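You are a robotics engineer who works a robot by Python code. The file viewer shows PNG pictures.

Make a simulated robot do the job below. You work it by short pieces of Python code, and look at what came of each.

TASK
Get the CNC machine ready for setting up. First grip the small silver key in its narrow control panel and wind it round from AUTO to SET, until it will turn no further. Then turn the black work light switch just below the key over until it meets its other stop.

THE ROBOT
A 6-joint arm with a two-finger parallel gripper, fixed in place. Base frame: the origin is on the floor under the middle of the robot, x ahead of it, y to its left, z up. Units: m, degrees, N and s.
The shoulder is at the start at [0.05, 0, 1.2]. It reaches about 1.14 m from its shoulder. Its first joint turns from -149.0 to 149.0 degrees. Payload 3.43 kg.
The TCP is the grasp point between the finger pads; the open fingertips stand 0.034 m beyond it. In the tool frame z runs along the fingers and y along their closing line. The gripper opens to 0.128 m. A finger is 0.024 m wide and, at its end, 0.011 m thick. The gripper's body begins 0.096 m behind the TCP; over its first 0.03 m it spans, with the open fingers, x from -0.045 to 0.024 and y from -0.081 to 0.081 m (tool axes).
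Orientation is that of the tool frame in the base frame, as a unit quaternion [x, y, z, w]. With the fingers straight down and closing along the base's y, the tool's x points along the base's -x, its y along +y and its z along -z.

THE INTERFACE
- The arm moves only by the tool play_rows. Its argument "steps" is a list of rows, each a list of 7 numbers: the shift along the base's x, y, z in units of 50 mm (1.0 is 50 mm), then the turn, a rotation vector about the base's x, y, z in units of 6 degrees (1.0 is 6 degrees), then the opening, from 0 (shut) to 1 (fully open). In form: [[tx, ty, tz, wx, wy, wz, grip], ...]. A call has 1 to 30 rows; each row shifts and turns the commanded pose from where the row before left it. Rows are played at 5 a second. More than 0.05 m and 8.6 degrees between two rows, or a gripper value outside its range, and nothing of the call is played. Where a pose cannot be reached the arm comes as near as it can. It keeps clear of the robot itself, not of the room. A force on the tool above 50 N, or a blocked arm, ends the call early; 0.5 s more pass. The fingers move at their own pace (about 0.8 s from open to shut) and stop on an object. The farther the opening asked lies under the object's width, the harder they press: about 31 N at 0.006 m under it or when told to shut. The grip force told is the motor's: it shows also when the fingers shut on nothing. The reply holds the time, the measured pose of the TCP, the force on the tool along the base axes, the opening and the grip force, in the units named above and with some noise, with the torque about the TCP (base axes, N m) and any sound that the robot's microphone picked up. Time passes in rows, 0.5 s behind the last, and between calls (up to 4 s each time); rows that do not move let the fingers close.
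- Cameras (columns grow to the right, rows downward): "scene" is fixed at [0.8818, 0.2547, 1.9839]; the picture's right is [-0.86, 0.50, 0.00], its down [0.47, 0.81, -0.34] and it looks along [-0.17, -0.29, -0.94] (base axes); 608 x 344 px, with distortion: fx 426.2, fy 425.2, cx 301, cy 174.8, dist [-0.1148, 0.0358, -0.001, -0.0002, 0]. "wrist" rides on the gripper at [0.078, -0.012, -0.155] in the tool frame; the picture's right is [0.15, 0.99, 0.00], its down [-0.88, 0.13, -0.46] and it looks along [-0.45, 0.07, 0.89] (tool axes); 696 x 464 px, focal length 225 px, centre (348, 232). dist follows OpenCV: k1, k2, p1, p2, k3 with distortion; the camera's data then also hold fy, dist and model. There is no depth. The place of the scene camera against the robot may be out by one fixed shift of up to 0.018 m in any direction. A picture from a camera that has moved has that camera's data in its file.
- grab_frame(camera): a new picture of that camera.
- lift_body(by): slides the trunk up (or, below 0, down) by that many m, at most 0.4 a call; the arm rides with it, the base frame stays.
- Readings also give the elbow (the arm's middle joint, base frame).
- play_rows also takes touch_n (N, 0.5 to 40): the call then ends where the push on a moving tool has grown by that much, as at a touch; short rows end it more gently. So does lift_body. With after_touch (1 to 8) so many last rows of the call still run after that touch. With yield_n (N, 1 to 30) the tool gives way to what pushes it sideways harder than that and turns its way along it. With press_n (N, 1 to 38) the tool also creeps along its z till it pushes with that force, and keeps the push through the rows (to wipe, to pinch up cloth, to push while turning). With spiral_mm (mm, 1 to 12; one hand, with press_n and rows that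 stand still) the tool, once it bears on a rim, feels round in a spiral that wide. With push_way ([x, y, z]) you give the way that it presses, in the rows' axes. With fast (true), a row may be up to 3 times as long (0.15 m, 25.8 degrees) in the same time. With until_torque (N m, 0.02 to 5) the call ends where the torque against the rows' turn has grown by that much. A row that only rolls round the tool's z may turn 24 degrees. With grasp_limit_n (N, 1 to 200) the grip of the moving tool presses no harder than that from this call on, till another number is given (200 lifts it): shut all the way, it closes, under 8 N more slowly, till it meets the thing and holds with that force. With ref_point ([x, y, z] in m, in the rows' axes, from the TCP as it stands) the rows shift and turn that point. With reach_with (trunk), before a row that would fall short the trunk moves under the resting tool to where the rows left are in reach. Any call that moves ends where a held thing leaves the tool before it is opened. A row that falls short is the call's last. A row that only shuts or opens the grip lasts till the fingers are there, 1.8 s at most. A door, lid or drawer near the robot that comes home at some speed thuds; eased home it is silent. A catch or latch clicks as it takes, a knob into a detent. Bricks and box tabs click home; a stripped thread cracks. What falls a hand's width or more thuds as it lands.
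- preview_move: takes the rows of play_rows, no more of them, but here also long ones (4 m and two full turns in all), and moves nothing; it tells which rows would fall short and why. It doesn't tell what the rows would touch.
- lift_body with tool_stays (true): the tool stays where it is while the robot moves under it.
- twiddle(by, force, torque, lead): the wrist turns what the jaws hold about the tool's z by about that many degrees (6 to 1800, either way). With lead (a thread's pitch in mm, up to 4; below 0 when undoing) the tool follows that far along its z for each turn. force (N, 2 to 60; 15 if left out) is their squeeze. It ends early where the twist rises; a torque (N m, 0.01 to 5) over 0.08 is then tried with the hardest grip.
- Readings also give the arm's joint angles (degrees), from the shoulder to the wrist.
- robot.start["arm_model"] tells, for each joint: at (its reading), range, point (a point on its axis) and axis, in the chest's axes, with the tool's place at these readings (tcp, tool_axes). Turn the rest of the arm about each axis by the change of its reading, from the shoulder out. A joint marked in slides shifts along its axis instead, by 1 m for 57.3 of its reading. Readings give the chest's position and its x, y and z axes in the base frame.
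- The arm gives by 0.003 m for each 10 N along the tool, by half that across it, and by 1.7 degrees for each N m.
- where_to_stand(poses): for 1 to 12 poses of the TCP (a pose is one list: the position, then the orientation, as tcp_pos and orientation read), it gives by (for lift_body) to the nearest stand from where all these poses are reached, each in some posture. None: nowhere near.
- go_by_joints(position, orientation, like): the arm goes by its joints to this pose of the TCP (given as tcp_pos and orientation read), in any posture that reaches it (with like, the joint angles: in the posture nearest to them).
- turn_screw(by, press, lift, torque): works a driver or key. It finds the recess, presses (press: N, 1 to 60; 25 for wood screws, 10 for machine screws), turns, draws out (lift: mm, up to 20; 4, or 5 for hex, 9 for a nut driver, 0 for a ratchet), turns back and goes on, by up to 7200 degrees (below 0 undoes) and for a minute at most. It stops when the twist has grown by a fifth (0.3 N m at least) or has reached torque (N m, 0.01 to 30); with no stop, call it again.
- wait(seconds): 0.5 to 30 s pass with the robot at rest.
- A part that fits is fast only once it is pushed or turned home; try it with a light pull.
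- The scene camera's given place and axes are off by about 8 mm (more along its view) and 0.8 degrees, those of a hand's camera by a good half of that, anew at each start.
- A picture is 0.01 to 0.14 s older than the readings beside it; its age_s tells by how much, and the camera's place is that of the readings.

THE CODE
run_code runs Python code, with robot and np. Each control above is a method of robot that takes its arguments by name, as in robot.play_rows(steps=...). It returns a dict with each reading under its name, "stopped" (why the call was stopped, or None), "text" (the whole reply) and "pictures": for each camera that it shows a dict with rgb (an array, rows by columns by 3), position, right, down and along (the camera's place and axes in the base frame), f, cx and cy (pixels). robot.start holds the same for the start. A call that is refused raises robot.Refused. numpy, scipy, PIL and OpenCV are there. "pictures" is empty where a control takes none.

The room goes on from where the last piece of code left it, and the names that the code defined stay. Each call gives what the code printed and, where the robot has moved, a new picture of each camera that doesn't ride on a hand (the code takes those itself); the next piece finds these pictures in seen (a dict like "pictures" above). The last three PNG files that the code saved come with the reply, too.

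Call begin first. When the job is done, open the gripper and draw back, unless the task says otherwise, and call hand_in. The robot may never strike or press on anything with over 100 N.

Request:
begin()

```text
The code runs in /workdir/runs/start0.
time: 0.0
tcp_pos: [0.8226, 0.0795, 1.1151]
orientation: [0.0, 1.0, -0.001, 0.001]
wrist_force: [0.2, -0.2, 0.4]
torque: [0.03, 0.01, -0.03]
grip_width: 0.128
gripper_force: 0.0
joint angles: [-5.8, 101.7, 0.0, 15.6, 0.0, -101.7, 5.8]
elbow: [0.7255, 0.0678, 1.3412]
trunk travel left (down, up): [-0.675, 0.035]
chest position: [0.0004, -0.0004, 1.2005]
chest axes: [[1.0, 0.0, 0.0], [0.0, 1.0, 0.0], [0.0, 0.0, 1.0]]
at 0 s; pictures: scene
```

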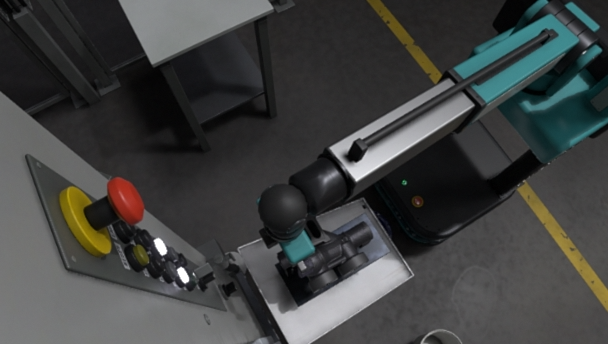

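```python
from PIL import Image
import json
print({k:v for k,v in robot.start.items() if k not in ('pictures',)})
for k,v in robot.start['pictures'].items():
    print(k,{a:b for a,b in v.items() if a!='rgb'})
r=robot.grab_frame(camera='wrist')
p=r['pictures']['wrist']
print({a:b for a,b in p.items() if a!='rgb'})
Image.fromarray(p['rgb']).save('w0.png')
s=robot.start['pictures']['scene']['rgb']
Image.fromarray(s).resize((1824,1032),Image.LANCZOS).save('s0.png')
```

```text
{'stopped': None, 'text': 'time: 0.0\ntcp_pos: [0.8226, 0.0795, 1.1151]\norientation: [0.0, 1.0, -0.001, 0.001]\nwrist_force: [0.2, -0.2, 0.4]\ntorque: [0.03, 0.01, -0.03]\ngrip_width: 0.128\ngripper_force: 0.0\njoint angles: [-5.8, 101.7, 0.0, 15.6, 0.0, -101.7, 5.8]\nelbow: [0.7255, 0.0678, 1.3412]\ntrunk travel left (down, up): [-0.675, 0.035]\nchest position: [0.0004, -0.0004, 1.2005]\nchest axes: [[1.0, 0.0, 0.0], [0.0, 1.0, 0.0], [0.0, 0.0, 1.0]]', 'time': 0.0, 'tcp_pos': [0.8226, 0.0795, 1.1151], 'orientation': [0.0, 1.0, -0.001, 0.001], 'wrist_force': [0.2, -0.2, 0.4], 'torque': [0.03, 0.01, -0.03], 'grip_width': 0.128, 'gripper_force': 0.0, 'joint angles': [-5.8, 101.7, 0.0, 15.6, 0.0, -101.7, 5.8], 'elbow': [0.7255, 0.0678, 1.3412], 'trunk travel left (down, up)': [-0.675, 0.035], 'chest position': [0.0004, -0.0004, 1.2005], 'chest axes': [[1.0, 0.0, 0.0], [0.0, 1.0, 0.0], [0.0, 0.0, 1.0]], 'arm_model': {'at': [-5.85, 101.67, 0.0, 15.61, 0.0, -101.67, 5.85], 'range': [[-147.0, 147.0], [38.0, 138.0], [0.0, 0.0], [0.0, 22.0], [-164.0, 164.0], [-115.0, 115.0], [-172.0, 172.0]], 'point': [[0.05, 0.0, -0.1298], [0.0501, 0.0, 0.0002], [0.4398, 0.0399, 0.081], [0.7247, 0.0691, 0.1402], [0.7247, 0.0691, 0.1402], [0.8221, 0.079, 0.1604], [0.8221, 0.079, 0.0954]], 'axis': [[0.0, 0.0, -1.0], [0.1019,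 -0.9948, 0.0], [0.0, 0.0, 0.0], [0.9742, 0.0998, 0.2022], [0.9742, 0.0998, 0.2022], [0.1019, -0.9948, 0.0], [0.0, 0.0, -1.0]], 'slides': [False, False, False, True, False, False, False], 'tcp': [0.8221, 0.079, -0.0856], 'tool_axes': [[-1.0, 0.0, 0.0], [0.0, 1.0, 0.0], [0.0, 0.0, -1.0]]}}
scene {'position': array([0.8818, 0.2547, 1.9839]), 'right': array([-0.865 ,  0.5018,  0.    ]), 'down': array([ 0.4728,  0.815 , -0.335 ]), 'along': array([-0.1681, -0.2898, -0.9422]), 'f': 426.2, 'cx': 301.0, 'cy': 174.8, 'fy': 425.2, 'dist': array([-0.1148,  0.0358, -0.001 , -0.0002,  0.    ]), 'model': 'radial', 'age_s': 0.047}
wrist {'position': array([0.7457, 0.0679, 1.2677]), 'right': array([-1.473e-01,  9.891e-01, -6.000e-04]), 'down': array([0.8807, 0.1314, 0.4551]), 'along': array([ 0.4502,  0.0666, -0.8905]), 'f': 225.1, 'cx': 348.0, 'cy': 232.0, 'age_s': 0.027}
{'position': array([0.7457, 0.0679, 1.2677]), 'right': array([-1.473e-01,  9.891e-01, -6.000e-04]), 'down': array([0.8807, 0.1314, 0.4551]), 'along': array([ 0.4502,  0.0666, -0.8905]), 'f': 225.1, 'cx': 348.0, 'cy': 232.0, 'age_s': 0.027}
at 0 s; pictures: w0.png, s0.png
```

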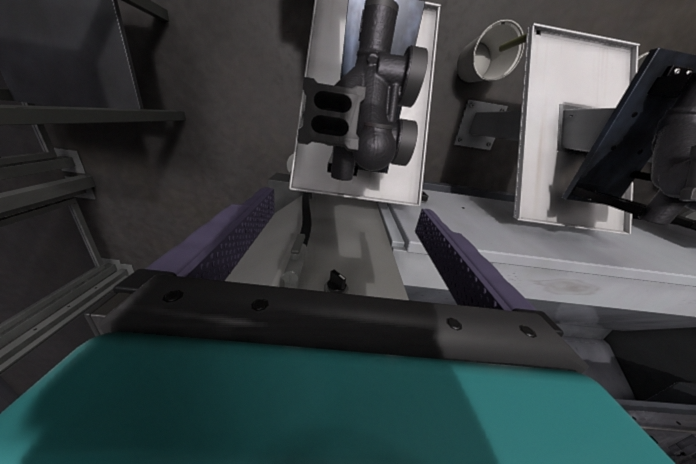

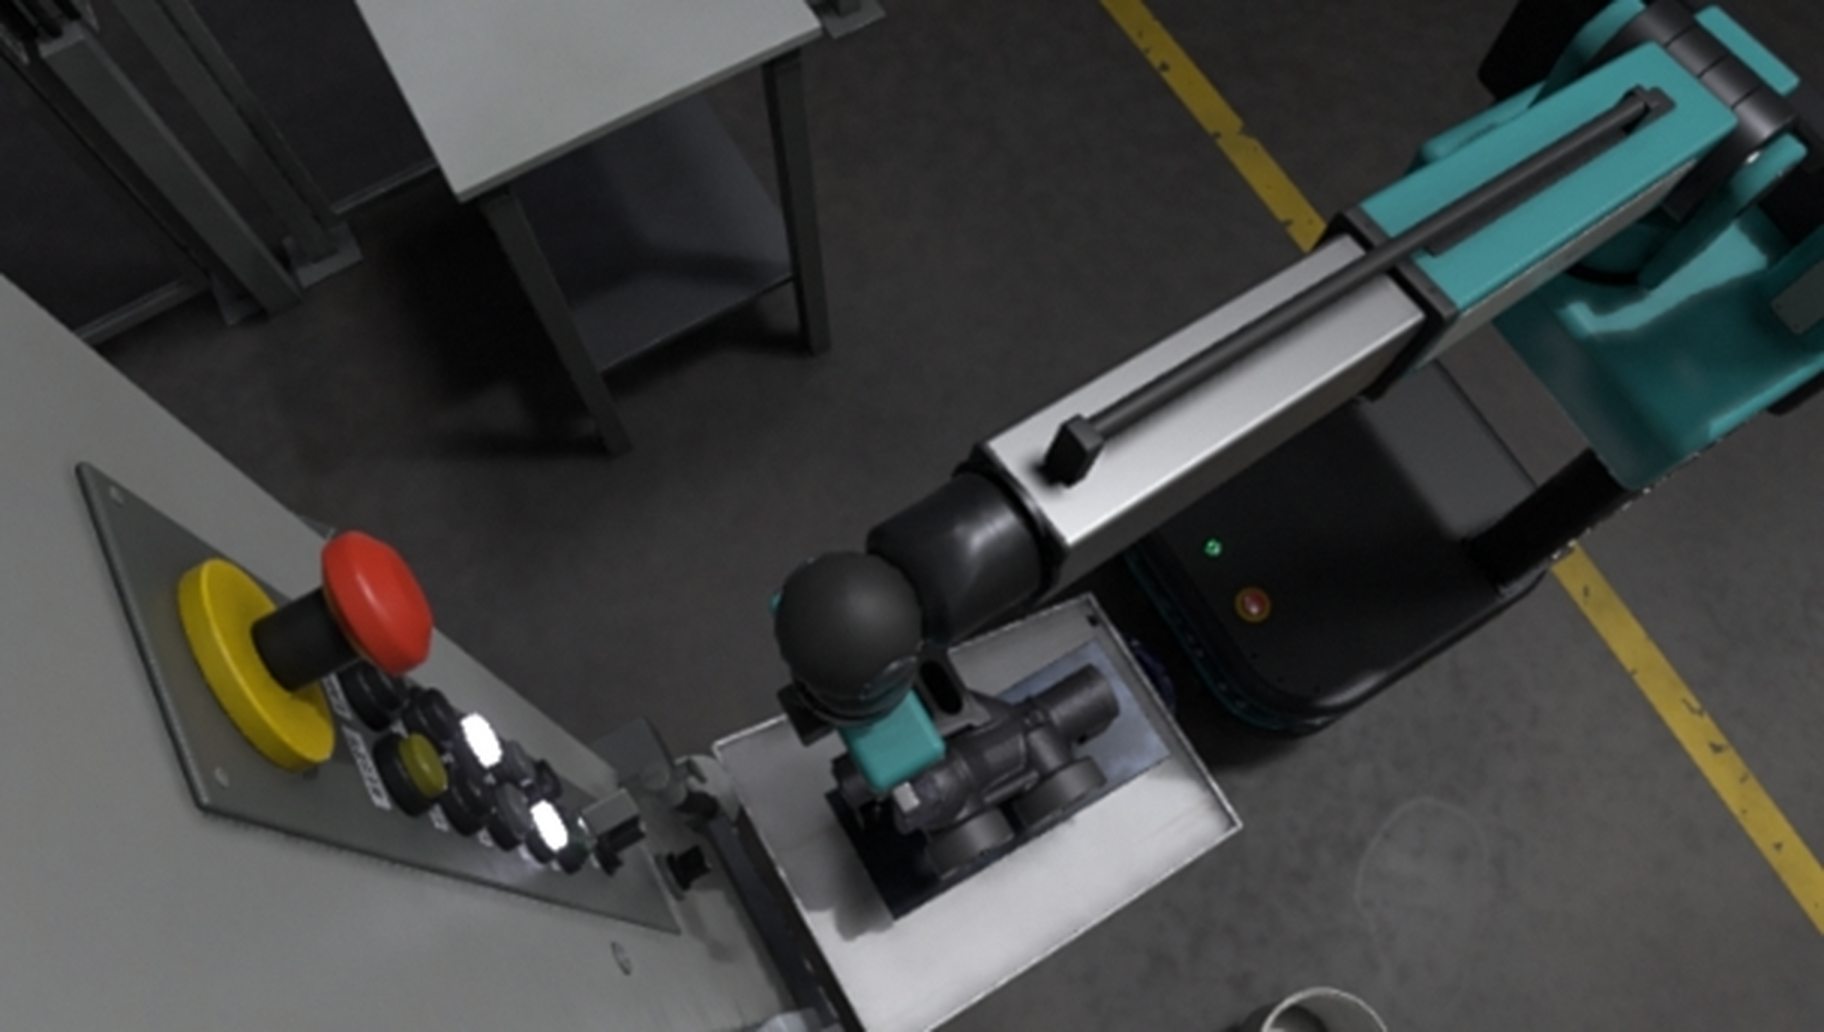

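```python
import cv2
from scipy.spatial.transform import Rotation as R
np.set_printoptions(precision=4,suppress=True)
def ray(p,u,v):
    if 'dist' in p and p['dist'] is not None:
        K=np.array([[p['f'],0,p['cx']],[0,p.get('fy',p['f']),p['cy']],[0,0,1]])
        x,y=cv2.undistortPoints(np.array([[[u,v]]],float),K,np.array(p['dist'],float))[0,0]
    else:
        x=(u-p['cx'])/p['f'];y=(v-p['cy'])/p['f']
    d=np.array(p['along'])+x*np.array(p['right'])+y*np.array(p['down'])
    return np.array(p['position']),d/np.linalg.norm(d)
def proj(p,P):
    d=np.array(P)-np.array(p['position'])
    c=np.array([d@p['right'],d@p['down'],d@p['along']])
    if 'dist' in p and p['dist'] is not None:
        K=np.array([[p['f'],0,p['cx']],[0,p.get('fy',p['f']),p['cy']],[0,0,1]])
        return cv2.projectPoints(c[None],np.zeros(3),np.zeros(3),K,np.array(p['dist'],float))[0][0,0]
    return np.array([p['cx']+p['f']*c[0]/c[2],p['cy']+p['f']*c[1]/c[2]])
def tri(rs):
    A=np.zeros((3,3));b=np.zeros(3)
    for o,d in rs:
        M=np.eye(3)-np.outer(d,d);A+=M;b+=M@o
    P=np.linalg.solve(A,b)
    return P,[np.linalg.norm((np.eye(3)-np.outer(d,d))@(P-o)) for o,d in rs]
S0=robot.start['pictures']['scene'];W0=p
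for n,(u,v) in dict(tl=(82,465),tr=(202,808),br=(678,932),key=(612,812),estop=(378,600),knob=(688,865)).items():
    o,d=ray(S0,u/3,v/3);print(n,d,d/-d[2])
print('knob',tri([ray(S0,688/3,865/3),ray(W0,337,280)]))
print('tray c1',tri([ray(S0,715/3,745/3),ray(W0,290,189)]))
print('tray c2',tri([ray(S0,1240/3,825/3),ray(W0,440,4)]))
```

```text
tl [ 0.3236 -0.5526 -0.7681] [ 0.4214 -0.7195 -1.    ]
tr [ 0.3701 -0.3297 -0.8685] [ 0.4262 -0.3796 -1.    ]
br [ 0.1313 -0.1077 -0.9855] [ 0.1333 -0.1092 -1.    ]
key [ 0.1323 -0.2086 -0.969 ] [ 0.1365 -0.2153 -1.    ]
estop [ 0.2051 -0.4149 -0.8865] [ 0.2314 -0.468  -1.    ]
knob [ 0.1018 -0.1475 -0.9838] [ 0.1035 -0.15   -1.    ]
knob (array([0.9899, 0.0935, 0.9631]), [np.float64(0.008364842446082108), np.float64(0.008364842446082175)])
tray c1 (array([ 0.937 , -0.0476,  0.68  ]), [np.float64(0.012483200996323713), np.float64(0.012483200996323811)])
tray c2 (array([0.3965, 0.3153, 0.2943]), [np.float64(0.01257377846480304), np.float64(0.01257377846480315)])
at 0 s; pictures: none, as the robot has not moved
```

```python
st=robot.start
def show(r):
    print(r['text']); 
    if r.get('stopped'): print('STOPPED',r['stopped'])
def cur():
    return np.array(st['tcp_pos']),R.from_quat(st['orientation'])
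def rows_between(p0,R0,p1,R1,g,ds=0.03,da=6.0,nmin=1):
    dp=np.array(p1)-p0; rv=np.degrees((R1*R0.inv()).as_rotvec())
    n=max(nmin,int(np.ceil(np.linalg.norm(dp)/ds)),int(np.ceil(np.linalg.norm(rv)/da)))
    return [list(map(float,np.r_[dp/n/0.05,rv/n/6,g])) for _ in range(n)]
p0,R0=cur()
Rf=R.from_matrix(np.array([[0,0,-1],[0,1,0],[1,0,0]]).T)  # tool x=-z, y=y, z=+x
print(Rf.as_quat())
rows=rows_between(p0,R0,[0.62,0.08,1.15],R0,1.0)+rows_between(np.array([0.62,0.08,1.15]),R0,[0.79,0.09,1.40],Rf,1.0)
print(len(rows))
print(robot.preview_move(steps=rows)['text'])
```

```text
[0.     0.7071 0.     0.7071]
22
would fall short: row 2, 3, 4, 5, 6, 7 (row 2: the arm would meet the robot's body; short by 0.009 m and 0.0 degrees; another posture of the arm reaches the last pose; with reach_with the robot looks for a place from which the rows are in reach)
at 0 s; pictures: scene
```

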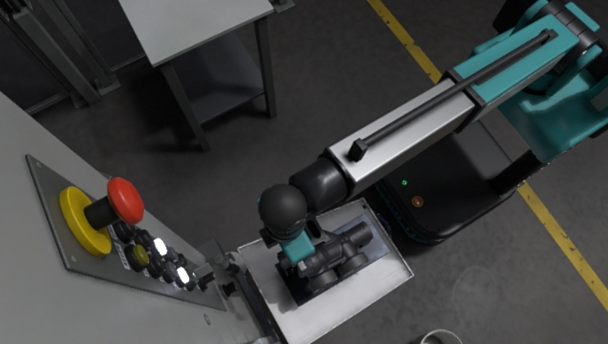

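```python
def wrist_path(w0,R0,w1,R1,n,g):
    rv=(R1*R0.inv()).as_rotvec(); rows=[];pp=w0+R0.apply([0,0,0.246]);pts=[]
    for i in range(1,n+1):
        t=i/n;Ri=R.from_rotvec(rv*t)*R0;w=w0+(w1-w0)*t;pi=w+Ri.apply([0,0,0.246])
        rows.append(list(map(float,np.r_[(pi-pp)/0.05,np.degrees(rv)/n/6,g])));pp=pi;pts.append(pi+Ri.apply([0,0,0.034]))
    return rows,np.array(pts)
w0=p0-R0.apply([0,0,0.246])
Rm=R.from_euler('y',-20,degrees=True)*R0
wm=np.array([0.62,0.08,1.38])
r1,pt1=wrist_path(w0,R0,wm,Rm,8,1.0)
r2,pt2=wrist_path(wm,Rm,np.array([0.53,0.09,1.42]),Rf,14,1.0)
print(np.r_[pt1,pt2])
print(robot.preview_move(steps=r1+r2)['text'])
```

```text
[[0.8096 0.0794 1.0838]
 [0.7965 0.0794 1.0869]
 [0.7834 0.0794 1.0907]
 [0.7702 0.0794 1.0949]
 [0.7569 0.0794 1.0997]
 [0.7435 0.0794 1.105 ]
 [0.73   0.0794 1.1108]
 [0.7163 0.0794 1.1171]
 [0.7324 0.0802 1.1293]
 [0.7476 0.0809 1.1435]
 [0.7617 0.0817 1.1595]
 [0.7746 0.0825 1.1772]
 [0.7861 0.0832 1.1966]
 [0.7961 0.084  1.2174]
 [0.8045 0.0847 1.2396]
 [0.8112 0.0855 1.2631]
 [0.816  0.0862 1.2876]
 [0.8189 0.087  1.313 ]
 [0.8198 0.0877 1.3391]
 [0.8186 0.0885 1.3657]
 [0.8154 0.0892 1.3928]
 [0.81   0.09   1.42  ]]
every row is in reach
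at 0 s; pictures: scene
```

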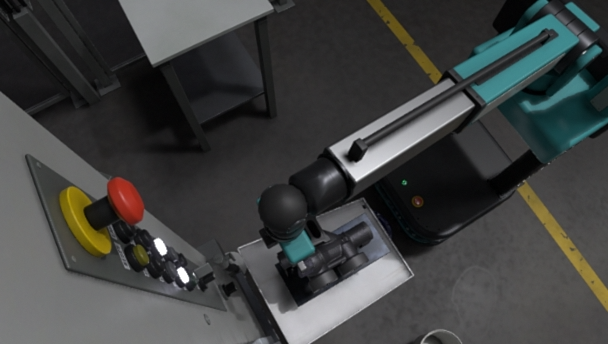

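```python
st=robot.play_rows(steps=r1+r2,touch_n=15);show(st)
pics={}
def snap(name,scale=2,crop=None):
    p=robot.grab_frame(camera='wrist')['pictures']['wrist'];pics[name]=p
    im=Image.fromarray(p['rgb'])
    if crop: im=im.crop(crop)
    im.resize((int(im.width*scale),int(im.height*scale)),Image.LANCZOS).save(name+'.png')
    return p
snap('w1');
```

```text
time: 17.2
tcp_pos: [0.7755, 0.09, 1.4188]
orientation: [-0.002, 0.709, -0.001, 0.705]
wrist_force: [0.0, -0.1, -0.1]
torque: [-0.03, -0.01, -0.01]
grip_width: 0.128
gripper_force: 0.1
joint angles: [-10.7, 114.3, 0.0, 0.9, -24.4, -26.7, 21.9]
elbow: [0.4384, 0.0745, 1.3792]
joints allow a turn about the tool's z of: [150.0, -190.0]
trunk travel left (down, up): [-0.675, 0.035]
chest position: [0.0004, -0.0004, 1.2005]
chest axes: [[1.0, 0.0, 0.0001], [0.0, 1.0, 0.0], [-0.0001, 0.0, 1.0]]
at 17 s; pictures: scene, w1.png
```

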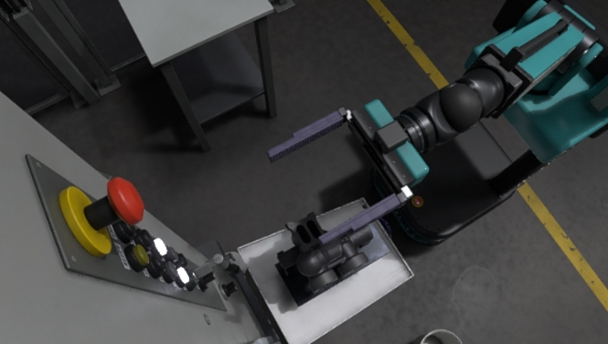

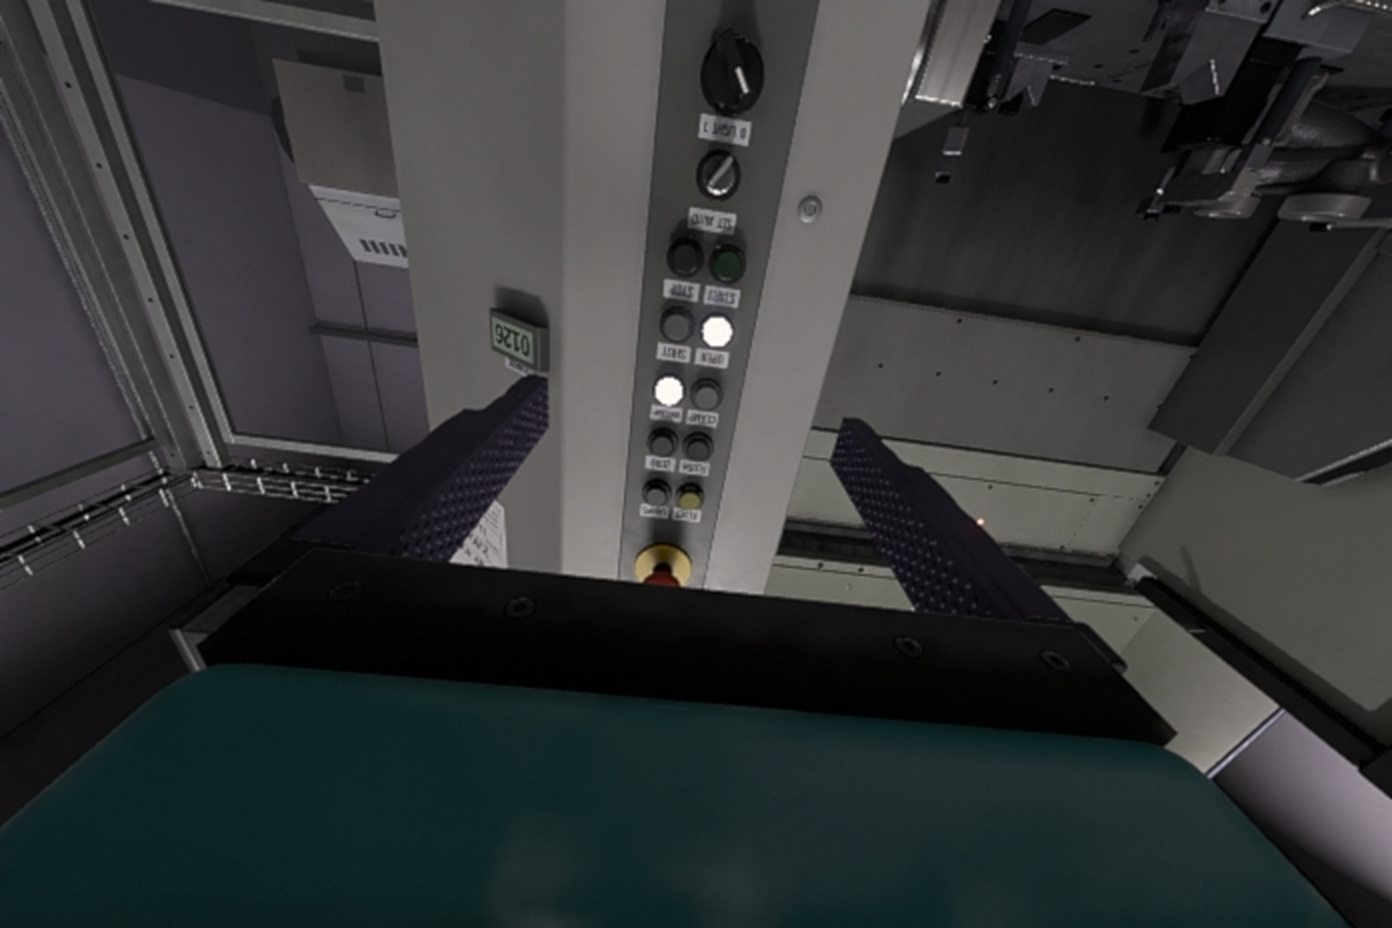

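```python
def crop(name,box,scale,out,rot=True,gamma=1.0):
    a=pics[name]['rgb']
    a=(255*(a/255.)**gamma).astype(np.uint8)
    im=Image.fromarray(a).crop(box)
    im=im.resize((im.width*scale,im.height*scale),Image.BICUBIC)
    if rot: im=im.rotate(180)
    im.save(out+'.png')
crop('w1',(320,0,410,150),7,'c1',gamma=0.7)
st=robot.lift_body(by=-0.13);show(st)
snap('w2');
```

```text
time: 19.3
tcp_pos: [0.7744, 0.09, 1.2894]
orientation: [0.0, 0.709, -0.003, 0.705]
wrist_force: [-0.5, -0.1, 0.1]
torque: [-0.01, 0.01, 0.02]
grip_width: 0.128
gripper_force: 0.0
joint angles: [-10.6, 114.3, 0.0, 0.9, -24.3, -26.7, 21.8]
elbow: [0.4361, 0.0746, 1.2487]
trunk travel left (down, up): [-0.545, 0.165]
chest position: [0.0001, 0.0013, 1.0703]
chest axes: [[1.0, 0.0, 0.0001], [0.0, 1.0, -0.0001], [-0.0001, 0.0001, 1.0]]
at 19 s; pictures: scene, c1.png, w2.png
```

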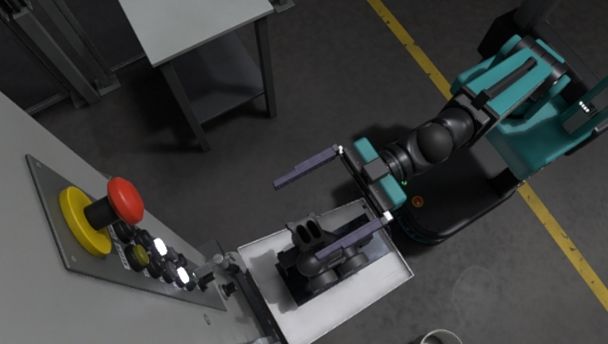

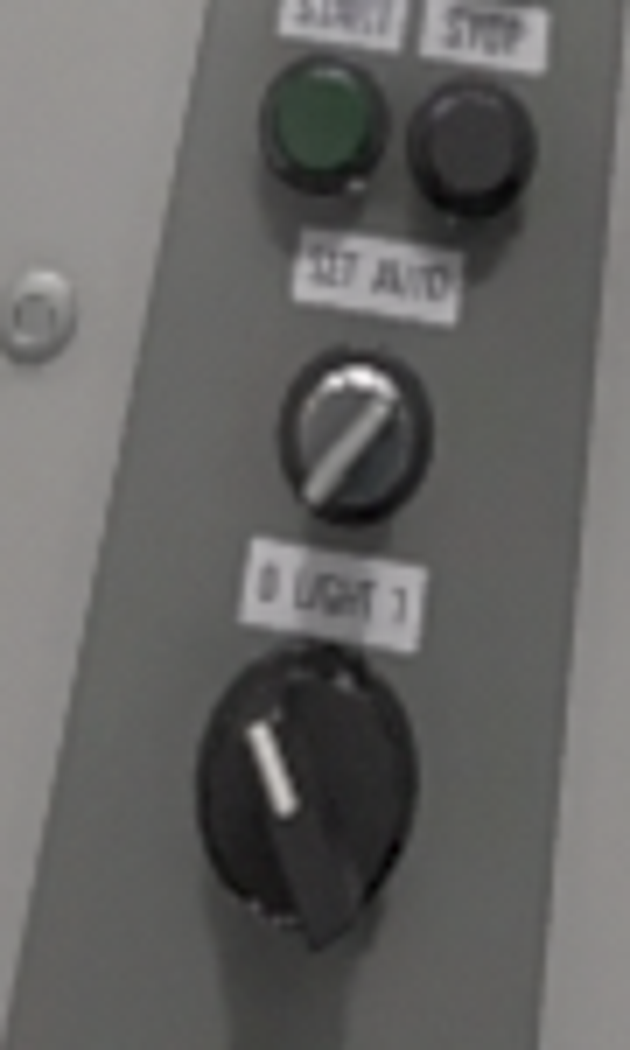

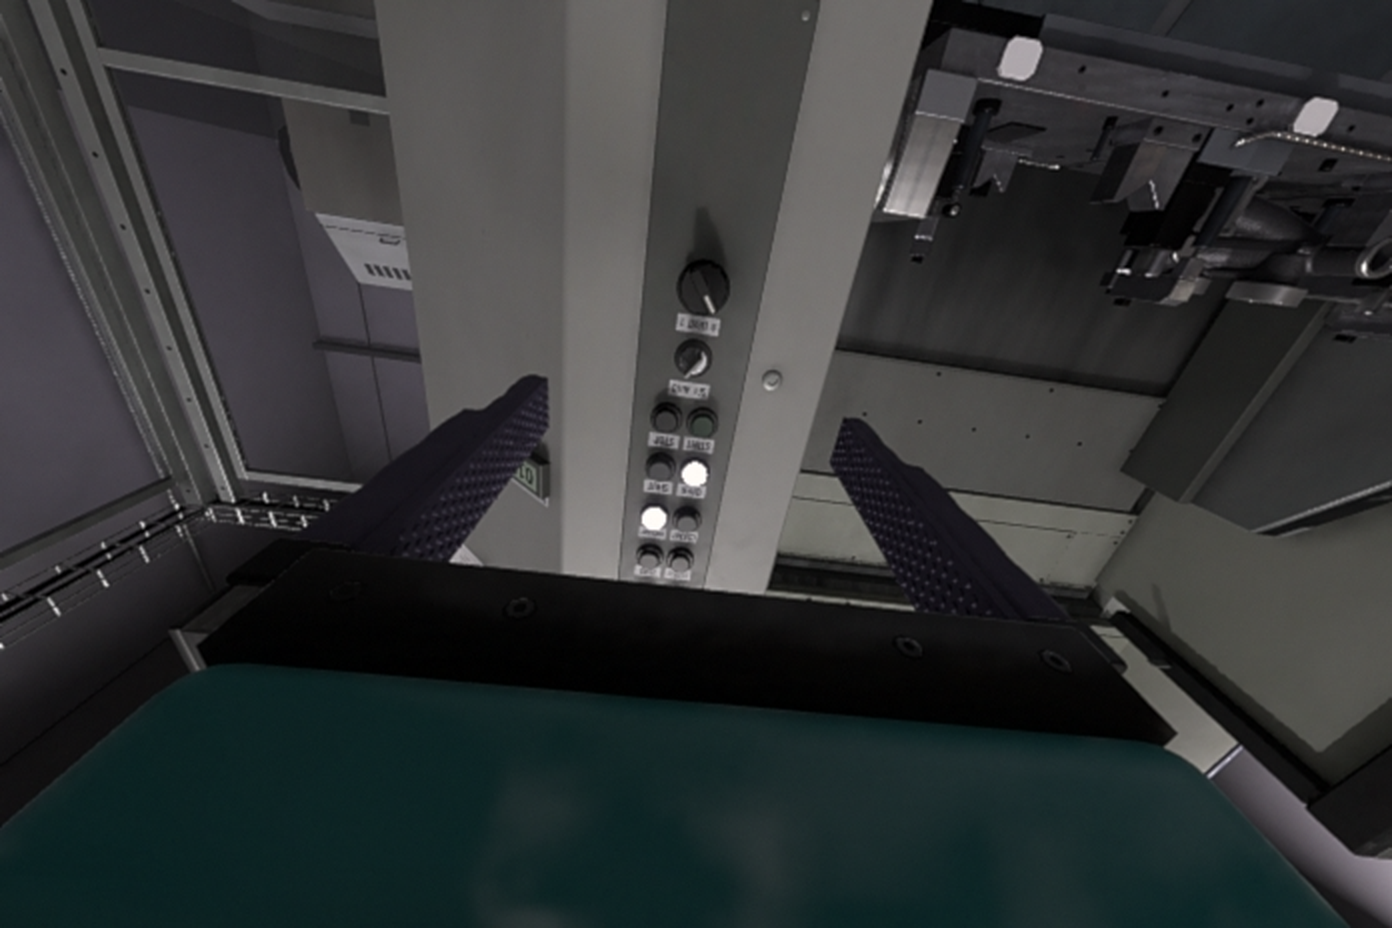

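```python
W1,W2=pics['w1'],pics['w2']
for n,a,b in [('keybase',(717,174),(693,357)),('light',(732,73),(704,286)),('lab_light',(725,129),(698,324)),('lab_key',(712,221),(689,390)),('screw',(809,208),(771,380)),('open',(717,331),(694,473)),('unclamp',(668,390),(653,517))]:
    print(n,tri([ray(W1,a[0]/2-.5,a[1]/2-.5),ray(W2,b[0]/2-.5,b[1]/2-.5)]))
print({a:b for a,b in W2.items() if a!='rgb'})
```

```text
keybase (array([0.9933, 0.0869, 1.2999]), [np.float64(3.815963391718339e-05), np.float64(3.815963391709663e-05)])
light (array([0.9932, 0.0872, 1.2442]), [np.float64(8.54970286413874e-05), np.float64(8.549702864135156e-05)])
lab_light (array([0.9955, 0.0875, 1.2734]), [np.float64(0.00041801040923164376), np.float64(0.0004180104092316748)])
lab_key (array([0.9949, 0.088 , 1.329 ]), [np.float64(0.00022388384085835863), np.float64(0.00022388384085839165)])
screw (array([0.9967, 0.1564, 1.3101]), [np.float64(0.0003167069225766391), np.float64(0.00031670692257670344)])
open (array([0.9874, 0.104 , 1.4045]), [np.float64(0.0005654661145176495), np.float64(0.0005654661145176565)])
unclamp (array([0.9874, 0.0716, 1.4585]), [np.float64(0.0003791781002937267), np.float64(0.0003791781002937491)])
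{'position': array([0.6194, 0.0769, 1.211 ]), 'right': array([ 0.0005,  0.9885, -0.1512]), 'down': array([-0.4529,  0.135 ,  0.8812]), 'along': array([0.8916, 0.068 , 0.4479]), 'f': 225.1, 'cx': 348.0, 'cy': 232.0, 'age_s': 0.049}
at 19 s; pictures: none, as the robot has not moved
```

```python
def Rroll(a):  # a>0: clockwise as the robot sees it (about +x)
    return R.from_euler('x',a,degrees=True)*Rf
poses={}
def goto(p,Rt,g,ds=0.02,da=6.0,settle=1,**kw):
    global st
    p0,R0=cur()
    rows=rows_between(p0,R0,p,Rt,g,ds,da)+[[0,0,0,0,0,0,g]]*settle
    while rows:
        st=robot.play_rows(steps=rows[:30],**kw);rows=rows[30:]
        if st['stopped']: print('STOPPED',st['stopped']);break
    return st
def brief():
    p,Rc=cur()
    print('t',st['time'],'p',p,'rot',np.round(np.degrees((Rc*Rf.inv()).as_rotvec()),1),'F',st['wrist_force'],'T',st['torque'],'w',st['grip_width'],'gf',st['gripper_force'],st['stopped'] or '')
def grab(name):
    r=robot.grab_frame(camera='wrist');pics[name]=r['pictures']['wrist']
    poses[name]=(np.array(r.get('tcp_pos',st['tcp_pos'])),R.from_quat(r.get('orientation',st['orientation'])))
    return pics[name]
goto([0.88,0.087,1.30],Rroll(0),0.3,settle=3);brief();grab('a0')
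goto([0.88,0.087,1.30],Rroll(45),0.3,settle=3);brief();grab('a45')
goto([0.88,0.087,1.30],Rroll(90),0.3,settle=3);brief();grab('a90')
goto([0.88,0.087,1.30],Rroll(135),0.3,settle=3);brief();grab('a135')
goto([0.88,0.087,1.30],Rroll(-45),0.3,settle=3);brief();grab('a-45')
goto([0.88,0.087,1.30],Rroll(-90),0.3,settle=3);brief();grab('a-90')
goto([0.88,0.087,1.30],Rroll(0),0.3,settle=3);brief();grab('a0b')
im=Image.new('RGB',(3*600,2*600))
for i,n in enumerate(['a0','a45','a90','a135','a-45','a-90']):
    im.paste(Image.fromarray(pics[n]['rgb']).crop((198,20,498,320)).resize((600,600),Image.LANCZOS),(i%3*600,i//3*600))
im.save('m.png')
print(robot.grab_frame(camera='wrist').keys())
```

```text
t 21.2 p [0.8815 0.0865 1.2983] rot [0.2 0.  0.3] F [0.5, -0.7, 0.0] T [0.0, 0.01, 0.0] w 0.038 gf 0.0 
t 23.5 p [0.8789 0.0874 1.3026] rot [45.3 -0.1  0.2] F [0.6, 0.1, -0.5] T [0.01, -0.03, 0.01] w 0.038 gf 0.0 
t 25.8 p [0.879  0.0863 1.2994] rot [90.   0.  -0.2] F [0.0, -0.1, -0.7] T [0.02, -0.04, -0.03] w 0.038 gf 0.0 
t 28.1 p [0.8801 0.0878 1.3001] rot [134.5   0.1  -0.2] F [0.7, -0.7, 0.4] T [0.0, 0.01, 0.0] w 0.038 gf 0.0 
t 35.3 p [0.8802 0.0889 1.2995] rot [-44.9   0.1   0.2] F [0.2, -0.5, 0.3] T [0.01, -0.01, -0.04] w 0.038 gf 0.0 
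t 37.6 p [0.8817 0.0859 1.3002] rot [-89.9  -0.1  -0.2] F [-0.5, -0.4, -0.4] T [-0.01, 0.01, -0.01] w 0.038 gf 0.1 
t 41.3 p [0.8789 0.0874 1.2999] rot [0.  0.1 0.2] F [0.5, -0.1, -0.2] T [0.0, 0.01, -0.01] w 0.038 gf 0.1 
dict_keys(['stopped', 'text', 'taken', 'pictures'])
at 41 s; pictures: scene, m.png
```

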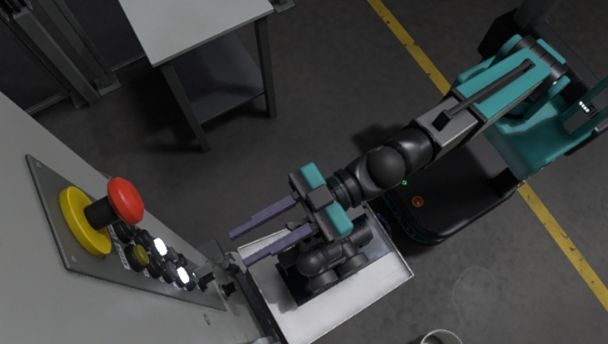

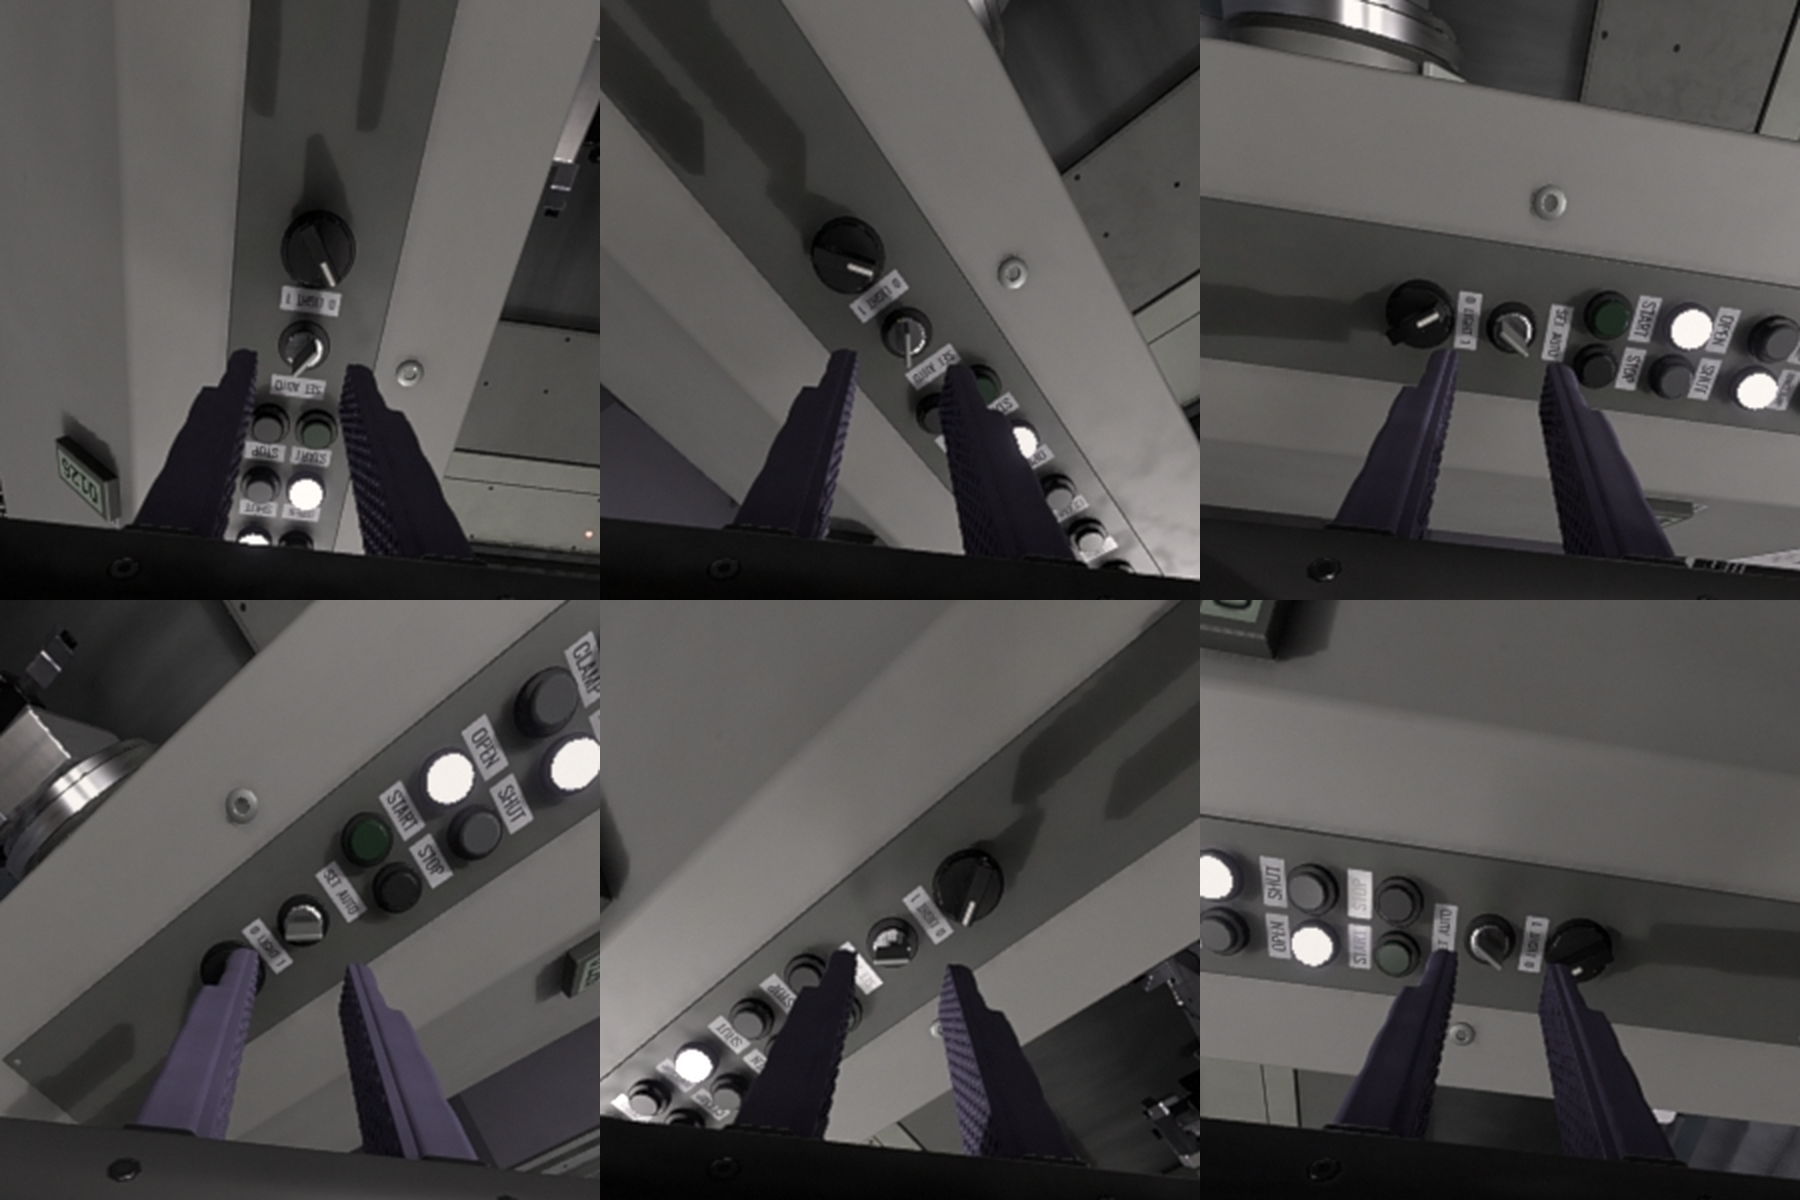

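```python
for i in range(4):
    r=robot.grab_frame(camera='wrist');q=r['pictures']['wrist'];print(q['position'],q['along'],q['right'])
print(r['text'],r['taken'])
def rect(p,xp,yc=0.087,zc=1.30,hw=0.08,hh=0.11,res=0.0004):
    ys=np.arange(yc+hw,yc-hw,-res);zs=np.arange(zc+hh,zc-hh,-res)
    Y,Z=np.meshgrid(ys,zs);P=np.stack([np.full_like(Y,xp),Y,Z],-1)-p['position']
    c=np.stack([P@p['right'],P@p['down'],P@p['along']],-1)
    u=(p['cx']+p['f']*c[...,0]/c[...,2]).astype(np.float32);v=(p['cy']+p['f']*c[...,1]/c[...,2]).astype(np.float32)
    return cv2.remap(p['rgb'],u,v,cv2.INTER_CUBIC)
names=['a0','a45','a90','a135','a-45','a-90','a0b','w1']
ims=[rect(pics[n],0.996) for n in names]
Image.fromarray(np.vstack([np.hstack(ims[:4]),np.hstack(ims[4:])])).save('m.png')
for n in names: print(n,pics[n]['position'])
```

```text
[0.7238 0.0766 1.2228] [0.8905 0.0686 0.4497] [-0.002   0.9891 -0.1471]
[0.7238 0.0766 1.2228] [0.8905 0.0686 0.4497] [-0.002   0.9891 -0.1471]
[0.7238 0.0766 1.2228] [0.8905 0.0686 0.4497] [-0.002   0.9891 -0.1471]
[0.7238 0.0766 1.2228] [0.8905 0.0686 0.4497] [-0.002   0.9891 -0.1471]
taken 
a0 [0.7258 0.0743 1.2203]
a45 [0.7243 0.1334 1.2372]
a90 [0.724  0.1636 1.2856]
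a135 [0.7255 0.1494 1.346 ]
a-45 [0.7258 0.024  1.2517]
a-90 [0.7265 0.0088 1.311 ]
a0b [0.7238 0.0766 1.2228]
w1 [0.6198 0.0788 1.3411]
at 41 s; pictures: m.png
```

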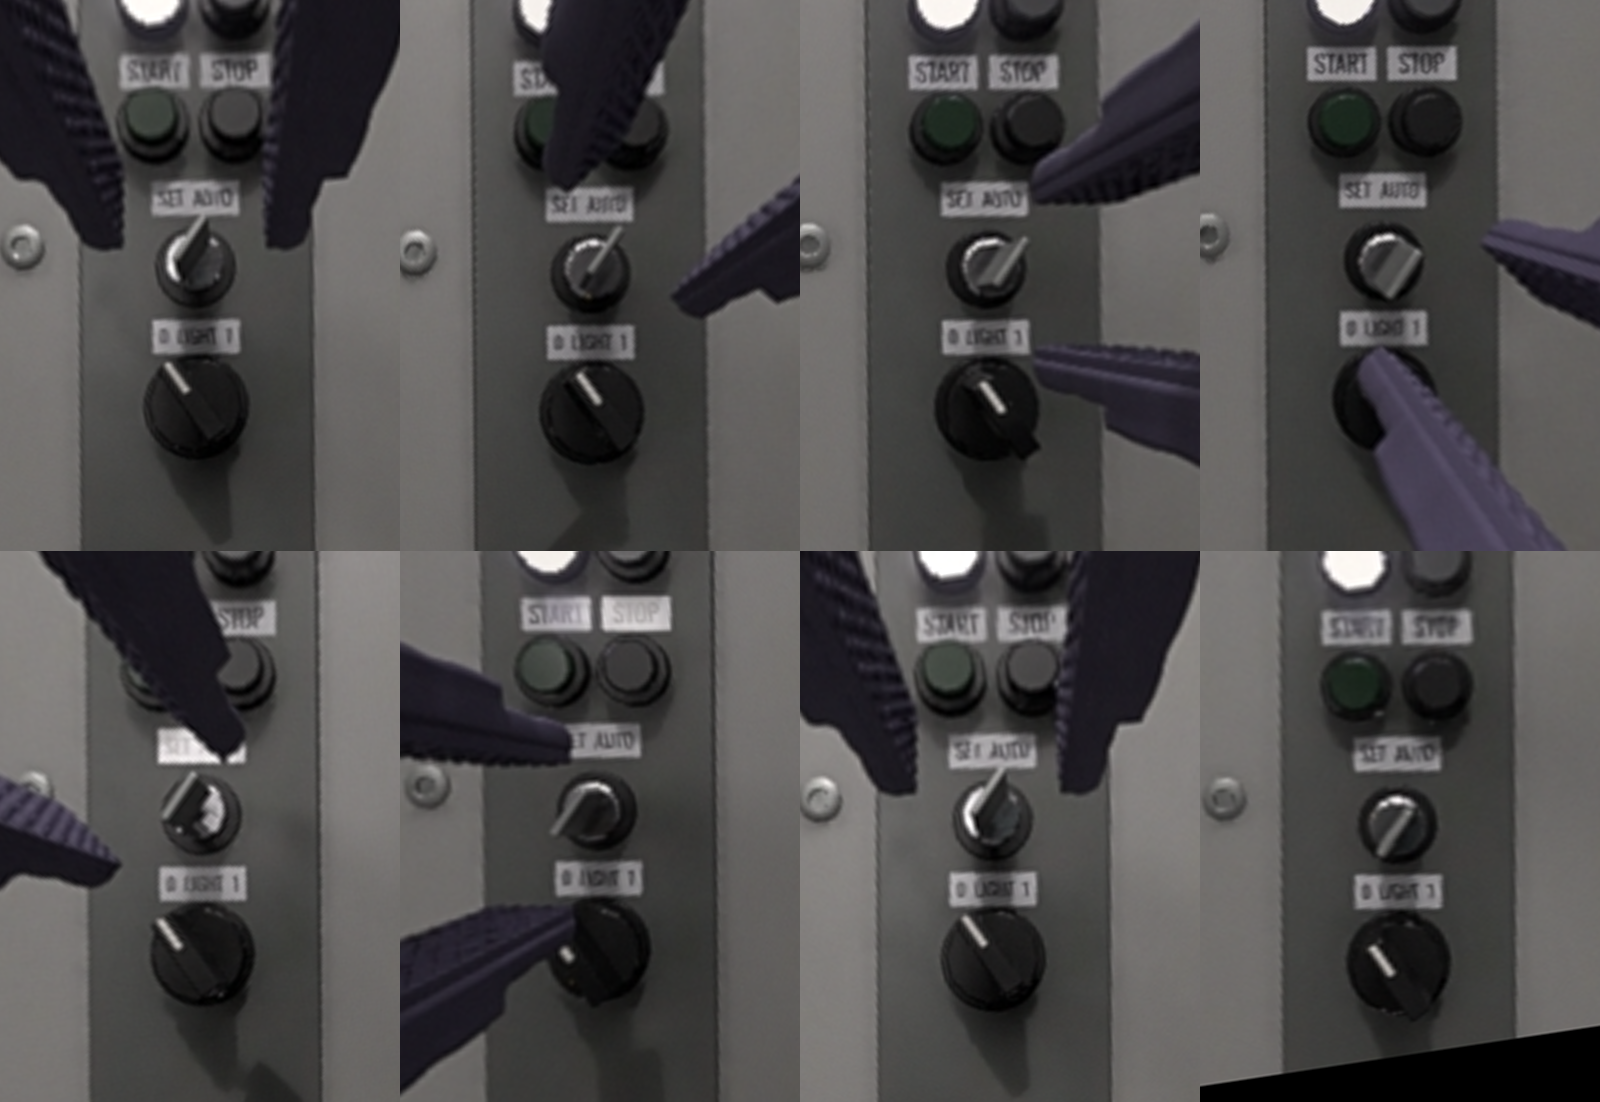

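```python
for i in range(4):
    st=robot.wait(seconds=0.5);q=robot.grab_frame(camera='wrist')['pictures']['wrist'];print(st['tcp_pos'],st['orientation'],q['position'],q['along'])
def rect2world(i,j,xp=0.996,yc=0.087,zc=1.30,hw=0.08,hh=0.11,res=0.0004):
    return np.array([xp,yc+hw-i*res,zc+hh-j*res])
HW,HH=0.11,0.2
def G(n): return cv2.cvtColor(rect(pics[n],0.996,hw=HW,hh=HH),cv2.COLOR_RGB2GRAY).astype(np.float32)
ref=G('a90')
ox,oy=int(round((HW-0.08)/0.0004)),int(round((HH-0.11)/0.0004))
feat={'light':(185,337,52,22),'key':(184,200,48,22),'start':(143,73,40,22),'stop':(223,72,40,22),'screw':(10,244,30,30)}
obs=[]
allnames=names+['w2']
for n in allnames:
    g=G(n)
    for f,(x,y,w,h) in feat.items():
        x+=ox;y+=oy
        T=ref[y-h:y+h+1,x-w:x+w+1]
        m=30
        sub=g[y-h-m:y+h+m+1,x-w-m:x+w+m+1]
        c=cv2.matchTemplate(sub,T,cv2.TM_CCOEFF_NORMED)
        j,i=np.unravel_index(c.argmax(),c.shape)
        if 0<i<2*m and 0<j<2*m:
            di=0.5*(c[j,i-1]-c[j,i+1])/(c[j,i-1]-2*c[j,i]+c[j,i+1]);dj=0.5*(c[j-1,i]-c[j+1,i])/(c[j-1,i]-2*c[j,i]+c[j+1,i])
            P=rect2world(x+i-m+di,y+j-m+dj,hw=HW,hh=HH)
            if c.max()>0.8: obs.append((n,f,proj(pics[n],P)))
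            print(n,f,round(float(c.max()),2),P)
```

```text
[0.8789, 0.0874, 1.2998] [-0.001, 0.708, 0.0, 0.706] [0.7238 0.0765 1.2228] [0.8906 0.069  0.4495]
[0.8789, 0.0874, 1.2998] [-0.001, 0.708, -0.001, 0.706] [0.7237 0.0765 1.2228] [0.8906 0.0691 0.4496]
[0.8789, 0.0874, 1.2998] [-0.001, 0.708, -0.001, 0.706] [0.7238 0.0765 1.2228] [0.8906 0.0691 0.4495]
[0.8789, 0.0874, 1.2998] [-0.001, 0.708, 0.0, 0.706] [0.7238 0.0765 1.2228] [0.8906 0.0691 0.4495]
a0 light 0.93 [0.996  0.0888 1.2755]
a0 key 0.94 [0.996  0.0891 1.3304]
a0 start 0.89 [0.996  0.1054 1.3814]
a0 stop 0.94 [0.996  0.0734 1.3819]
a0 screw 0.8 [0.996  0.1576 1.3119]
a45 light 0.97 [0.996  0.091  1.2731]
a45 key 0.95 [0.996  0.0914 1.3278]
a45 start 0.47 [0.996  0.1079 1.3784]
a45 stop 0.41 [0.996  0.0747 1.3783]
a45 screw 0.94 [0.996  0.1606 1.3096]
a90 light 1.0 [0.996  0.093  1.2752]
a90 key 1.0 [0.996  0.0934 1.33  ]
a90 start 1.0 [0.996  0.1098 1.3808]
a90 stop 1.0 [0.996  0.0778 1.3812]
a90 screw 1.0 [0.996  0.163  1.3124]
a135 light 0.98 [0.996  0.0938 1.2788]
a135 key 0.98 [0.996  0.0941 1.3335]
a135 start 0.97 [0.996  0.1104 1.3843]
a135 stop 0.97 [0.996  0.0785 1.3847]
a135 screw 0.93 [0.996  0.1634 1.3164]
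a-45 light 0.97 [0.996  0.0862 1.277 ]
a-45 key 0.58 [0.996  0.098  1.3313]
a-45 start 0.23 [0.996  0.1162 1.3707]
a-45 stop 0.58 [0.996  0.0698 1.3834]
a-45 screw 0.58 [0.996  0.1539 1.3133]
a-90 light 0.98 [0.996  0.0878 1.2791]
a-90 key 0.68 [0.996  0.0879 1.3339]
a-90 start 0.8 [0.996  0.1046 1.3848]
a-90 stop 0.85 [0.996  0.0728 1.3852]
a-90 screw 0.46 [0.996  0.156  1.3154]
a0b light 0.93 [0.996  0.09   1.2748]
a0b key 0.93 [0.996  0.0903 1.3296]
a0b start 0.91 [0.996  0.1066 1.3805]
a0b stop 0.89 [0.996  0.0748 1.3811]
a0b screw 0.79 [0.996  0.1586 1.3113]
w1 light 0.97 [0.996  0.088  1.2738]
w1 key 0.95 [0.996  0.0883 1.3284]
w1 start 0.89 [0.996  0.1044 1.3793]
w1 stop 0.96 [0.996  0.0725 1.3796]
w1 screw 0.87 [0.996  0.1569 1.3115]
w2 light 0.97 [0.996  0.0875 1.274 ]
w2 key 0.93 [0.996  0.0878 1.3287]
w2 start 0.91 [0.996  0.1039 1.3794]
w2 stop 0.94 [0.996  0.072  1.3799]
w2 screw 0.82 [0.996  0.1564 1.3108]
at 43 s; pictures: scene
```

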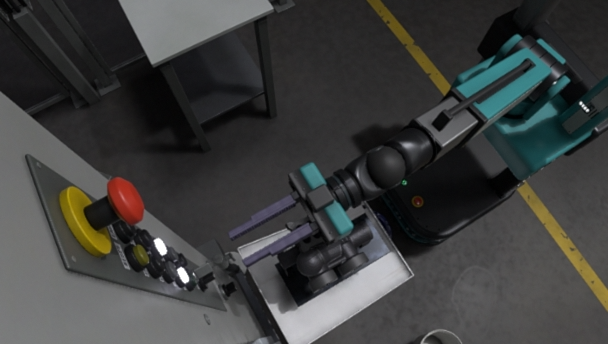

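```python
from scipy.optimize import least_squares
for n in names[:7]:
    p,Rc=poses[n];q=pics[n]
    print(n,Rc.inv().apply(q['position']-p),Rc.inv().apply(q['along']))
def corr(q,x):
    M=np.array([q['right'],q['down'],q['along']]).T
    M2=M@R.from_rotvec(x[3:6]).as_matrix()
    o=dict(q);o['position']=q['position']+M@x[:3];o['right'],o['down'],o['along']=M2.T
    return o
fn=list(feat)
def res(x):
    out=[]
    for n,f,uv in obs:
        k=fn.index(f);out+=list((proj(corr(pics[n],x),x[6+3*k:9+3*k])-uv)/0.6)
    out+=list(x[:3]/0.003)+list(x[3:6]/np.radians(0.4))
    return np.array(out)
x0=np.r_[np.zeros(6),np.concatenate([rect2world(feat[f][0],feat[f][1]) for f in fn])]
sol=least_squares(res,x0);X=sol.x
print(X[:3],np.degrees(X[3:6]));print(X[6:].reshape(-1,3));print(np.std(res(X))*0.6)
C=np.linalg.inv(sol.jac.T@sol.jac);print(np.sqrt(np.diag(C)))
ims=[rect(corr(pics[n],X),X[6],zc=1.275,yc=0.09,hw=0.032,hh=0.06,res=0.00016) for n in names]
ims=[(255*(a/255.)**0.6).astype(np.uint8) for a in ims]
Image.fromarray(np.vstack([np.hstack(ims[:4]),np.hstack(ims[4:])])).save('m.png');print(ims[0].shape)
```

```text
a0 [ 0.078  -0.0115 -0.1558] [-0.4521  0.0642  0.8897]
a45 [ 0.0787 -0.0136 -0.1547] [-0.4512  0.0665  0.8899]
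a90 [ 0.077  -0.0141 -0.1551] [-0.4483  0.0673  0.8914]
a135 [ 0.0758 -0.0108 -0.1547] [-0.4508  0.0656  0.8903]
a-45 [ 0.0797 -0.0117 -0.1544] [-0.4511  0.0641  0.8902]
a-90 [ 0.0772 -0.0113 -0.1551] [-0.4517  0.0698  0.8894]
a0b [ 0.0773 -0.0104 -0.155 ] [-0.451   0.0661  0.8901]
[-0.0007  0.002   0.0011] [-0.2501  0.4027  0.1753]
[[0.9945 0.0905 1.2776]
 [0.9939 0.0909 1.332 ]
 [0.9934 0.1071 1.3826]
 [0.9931 0.0755 1.3829]
 [0.9978 0.1599 1.3149]]
0.41307640888426067
[0.0011 0.0018 0.0027 0.0035 0.0039 0.0029 0.0033 0.0003 0.0003 0.0033
 0.0003 0.0004 0.0033 0.0004 0.0006 0.0033 0.0004 0.0006 0.0034 0.0005
 0.0004]
(751, 400, 3)
at 43 s; pictures: m.png
```

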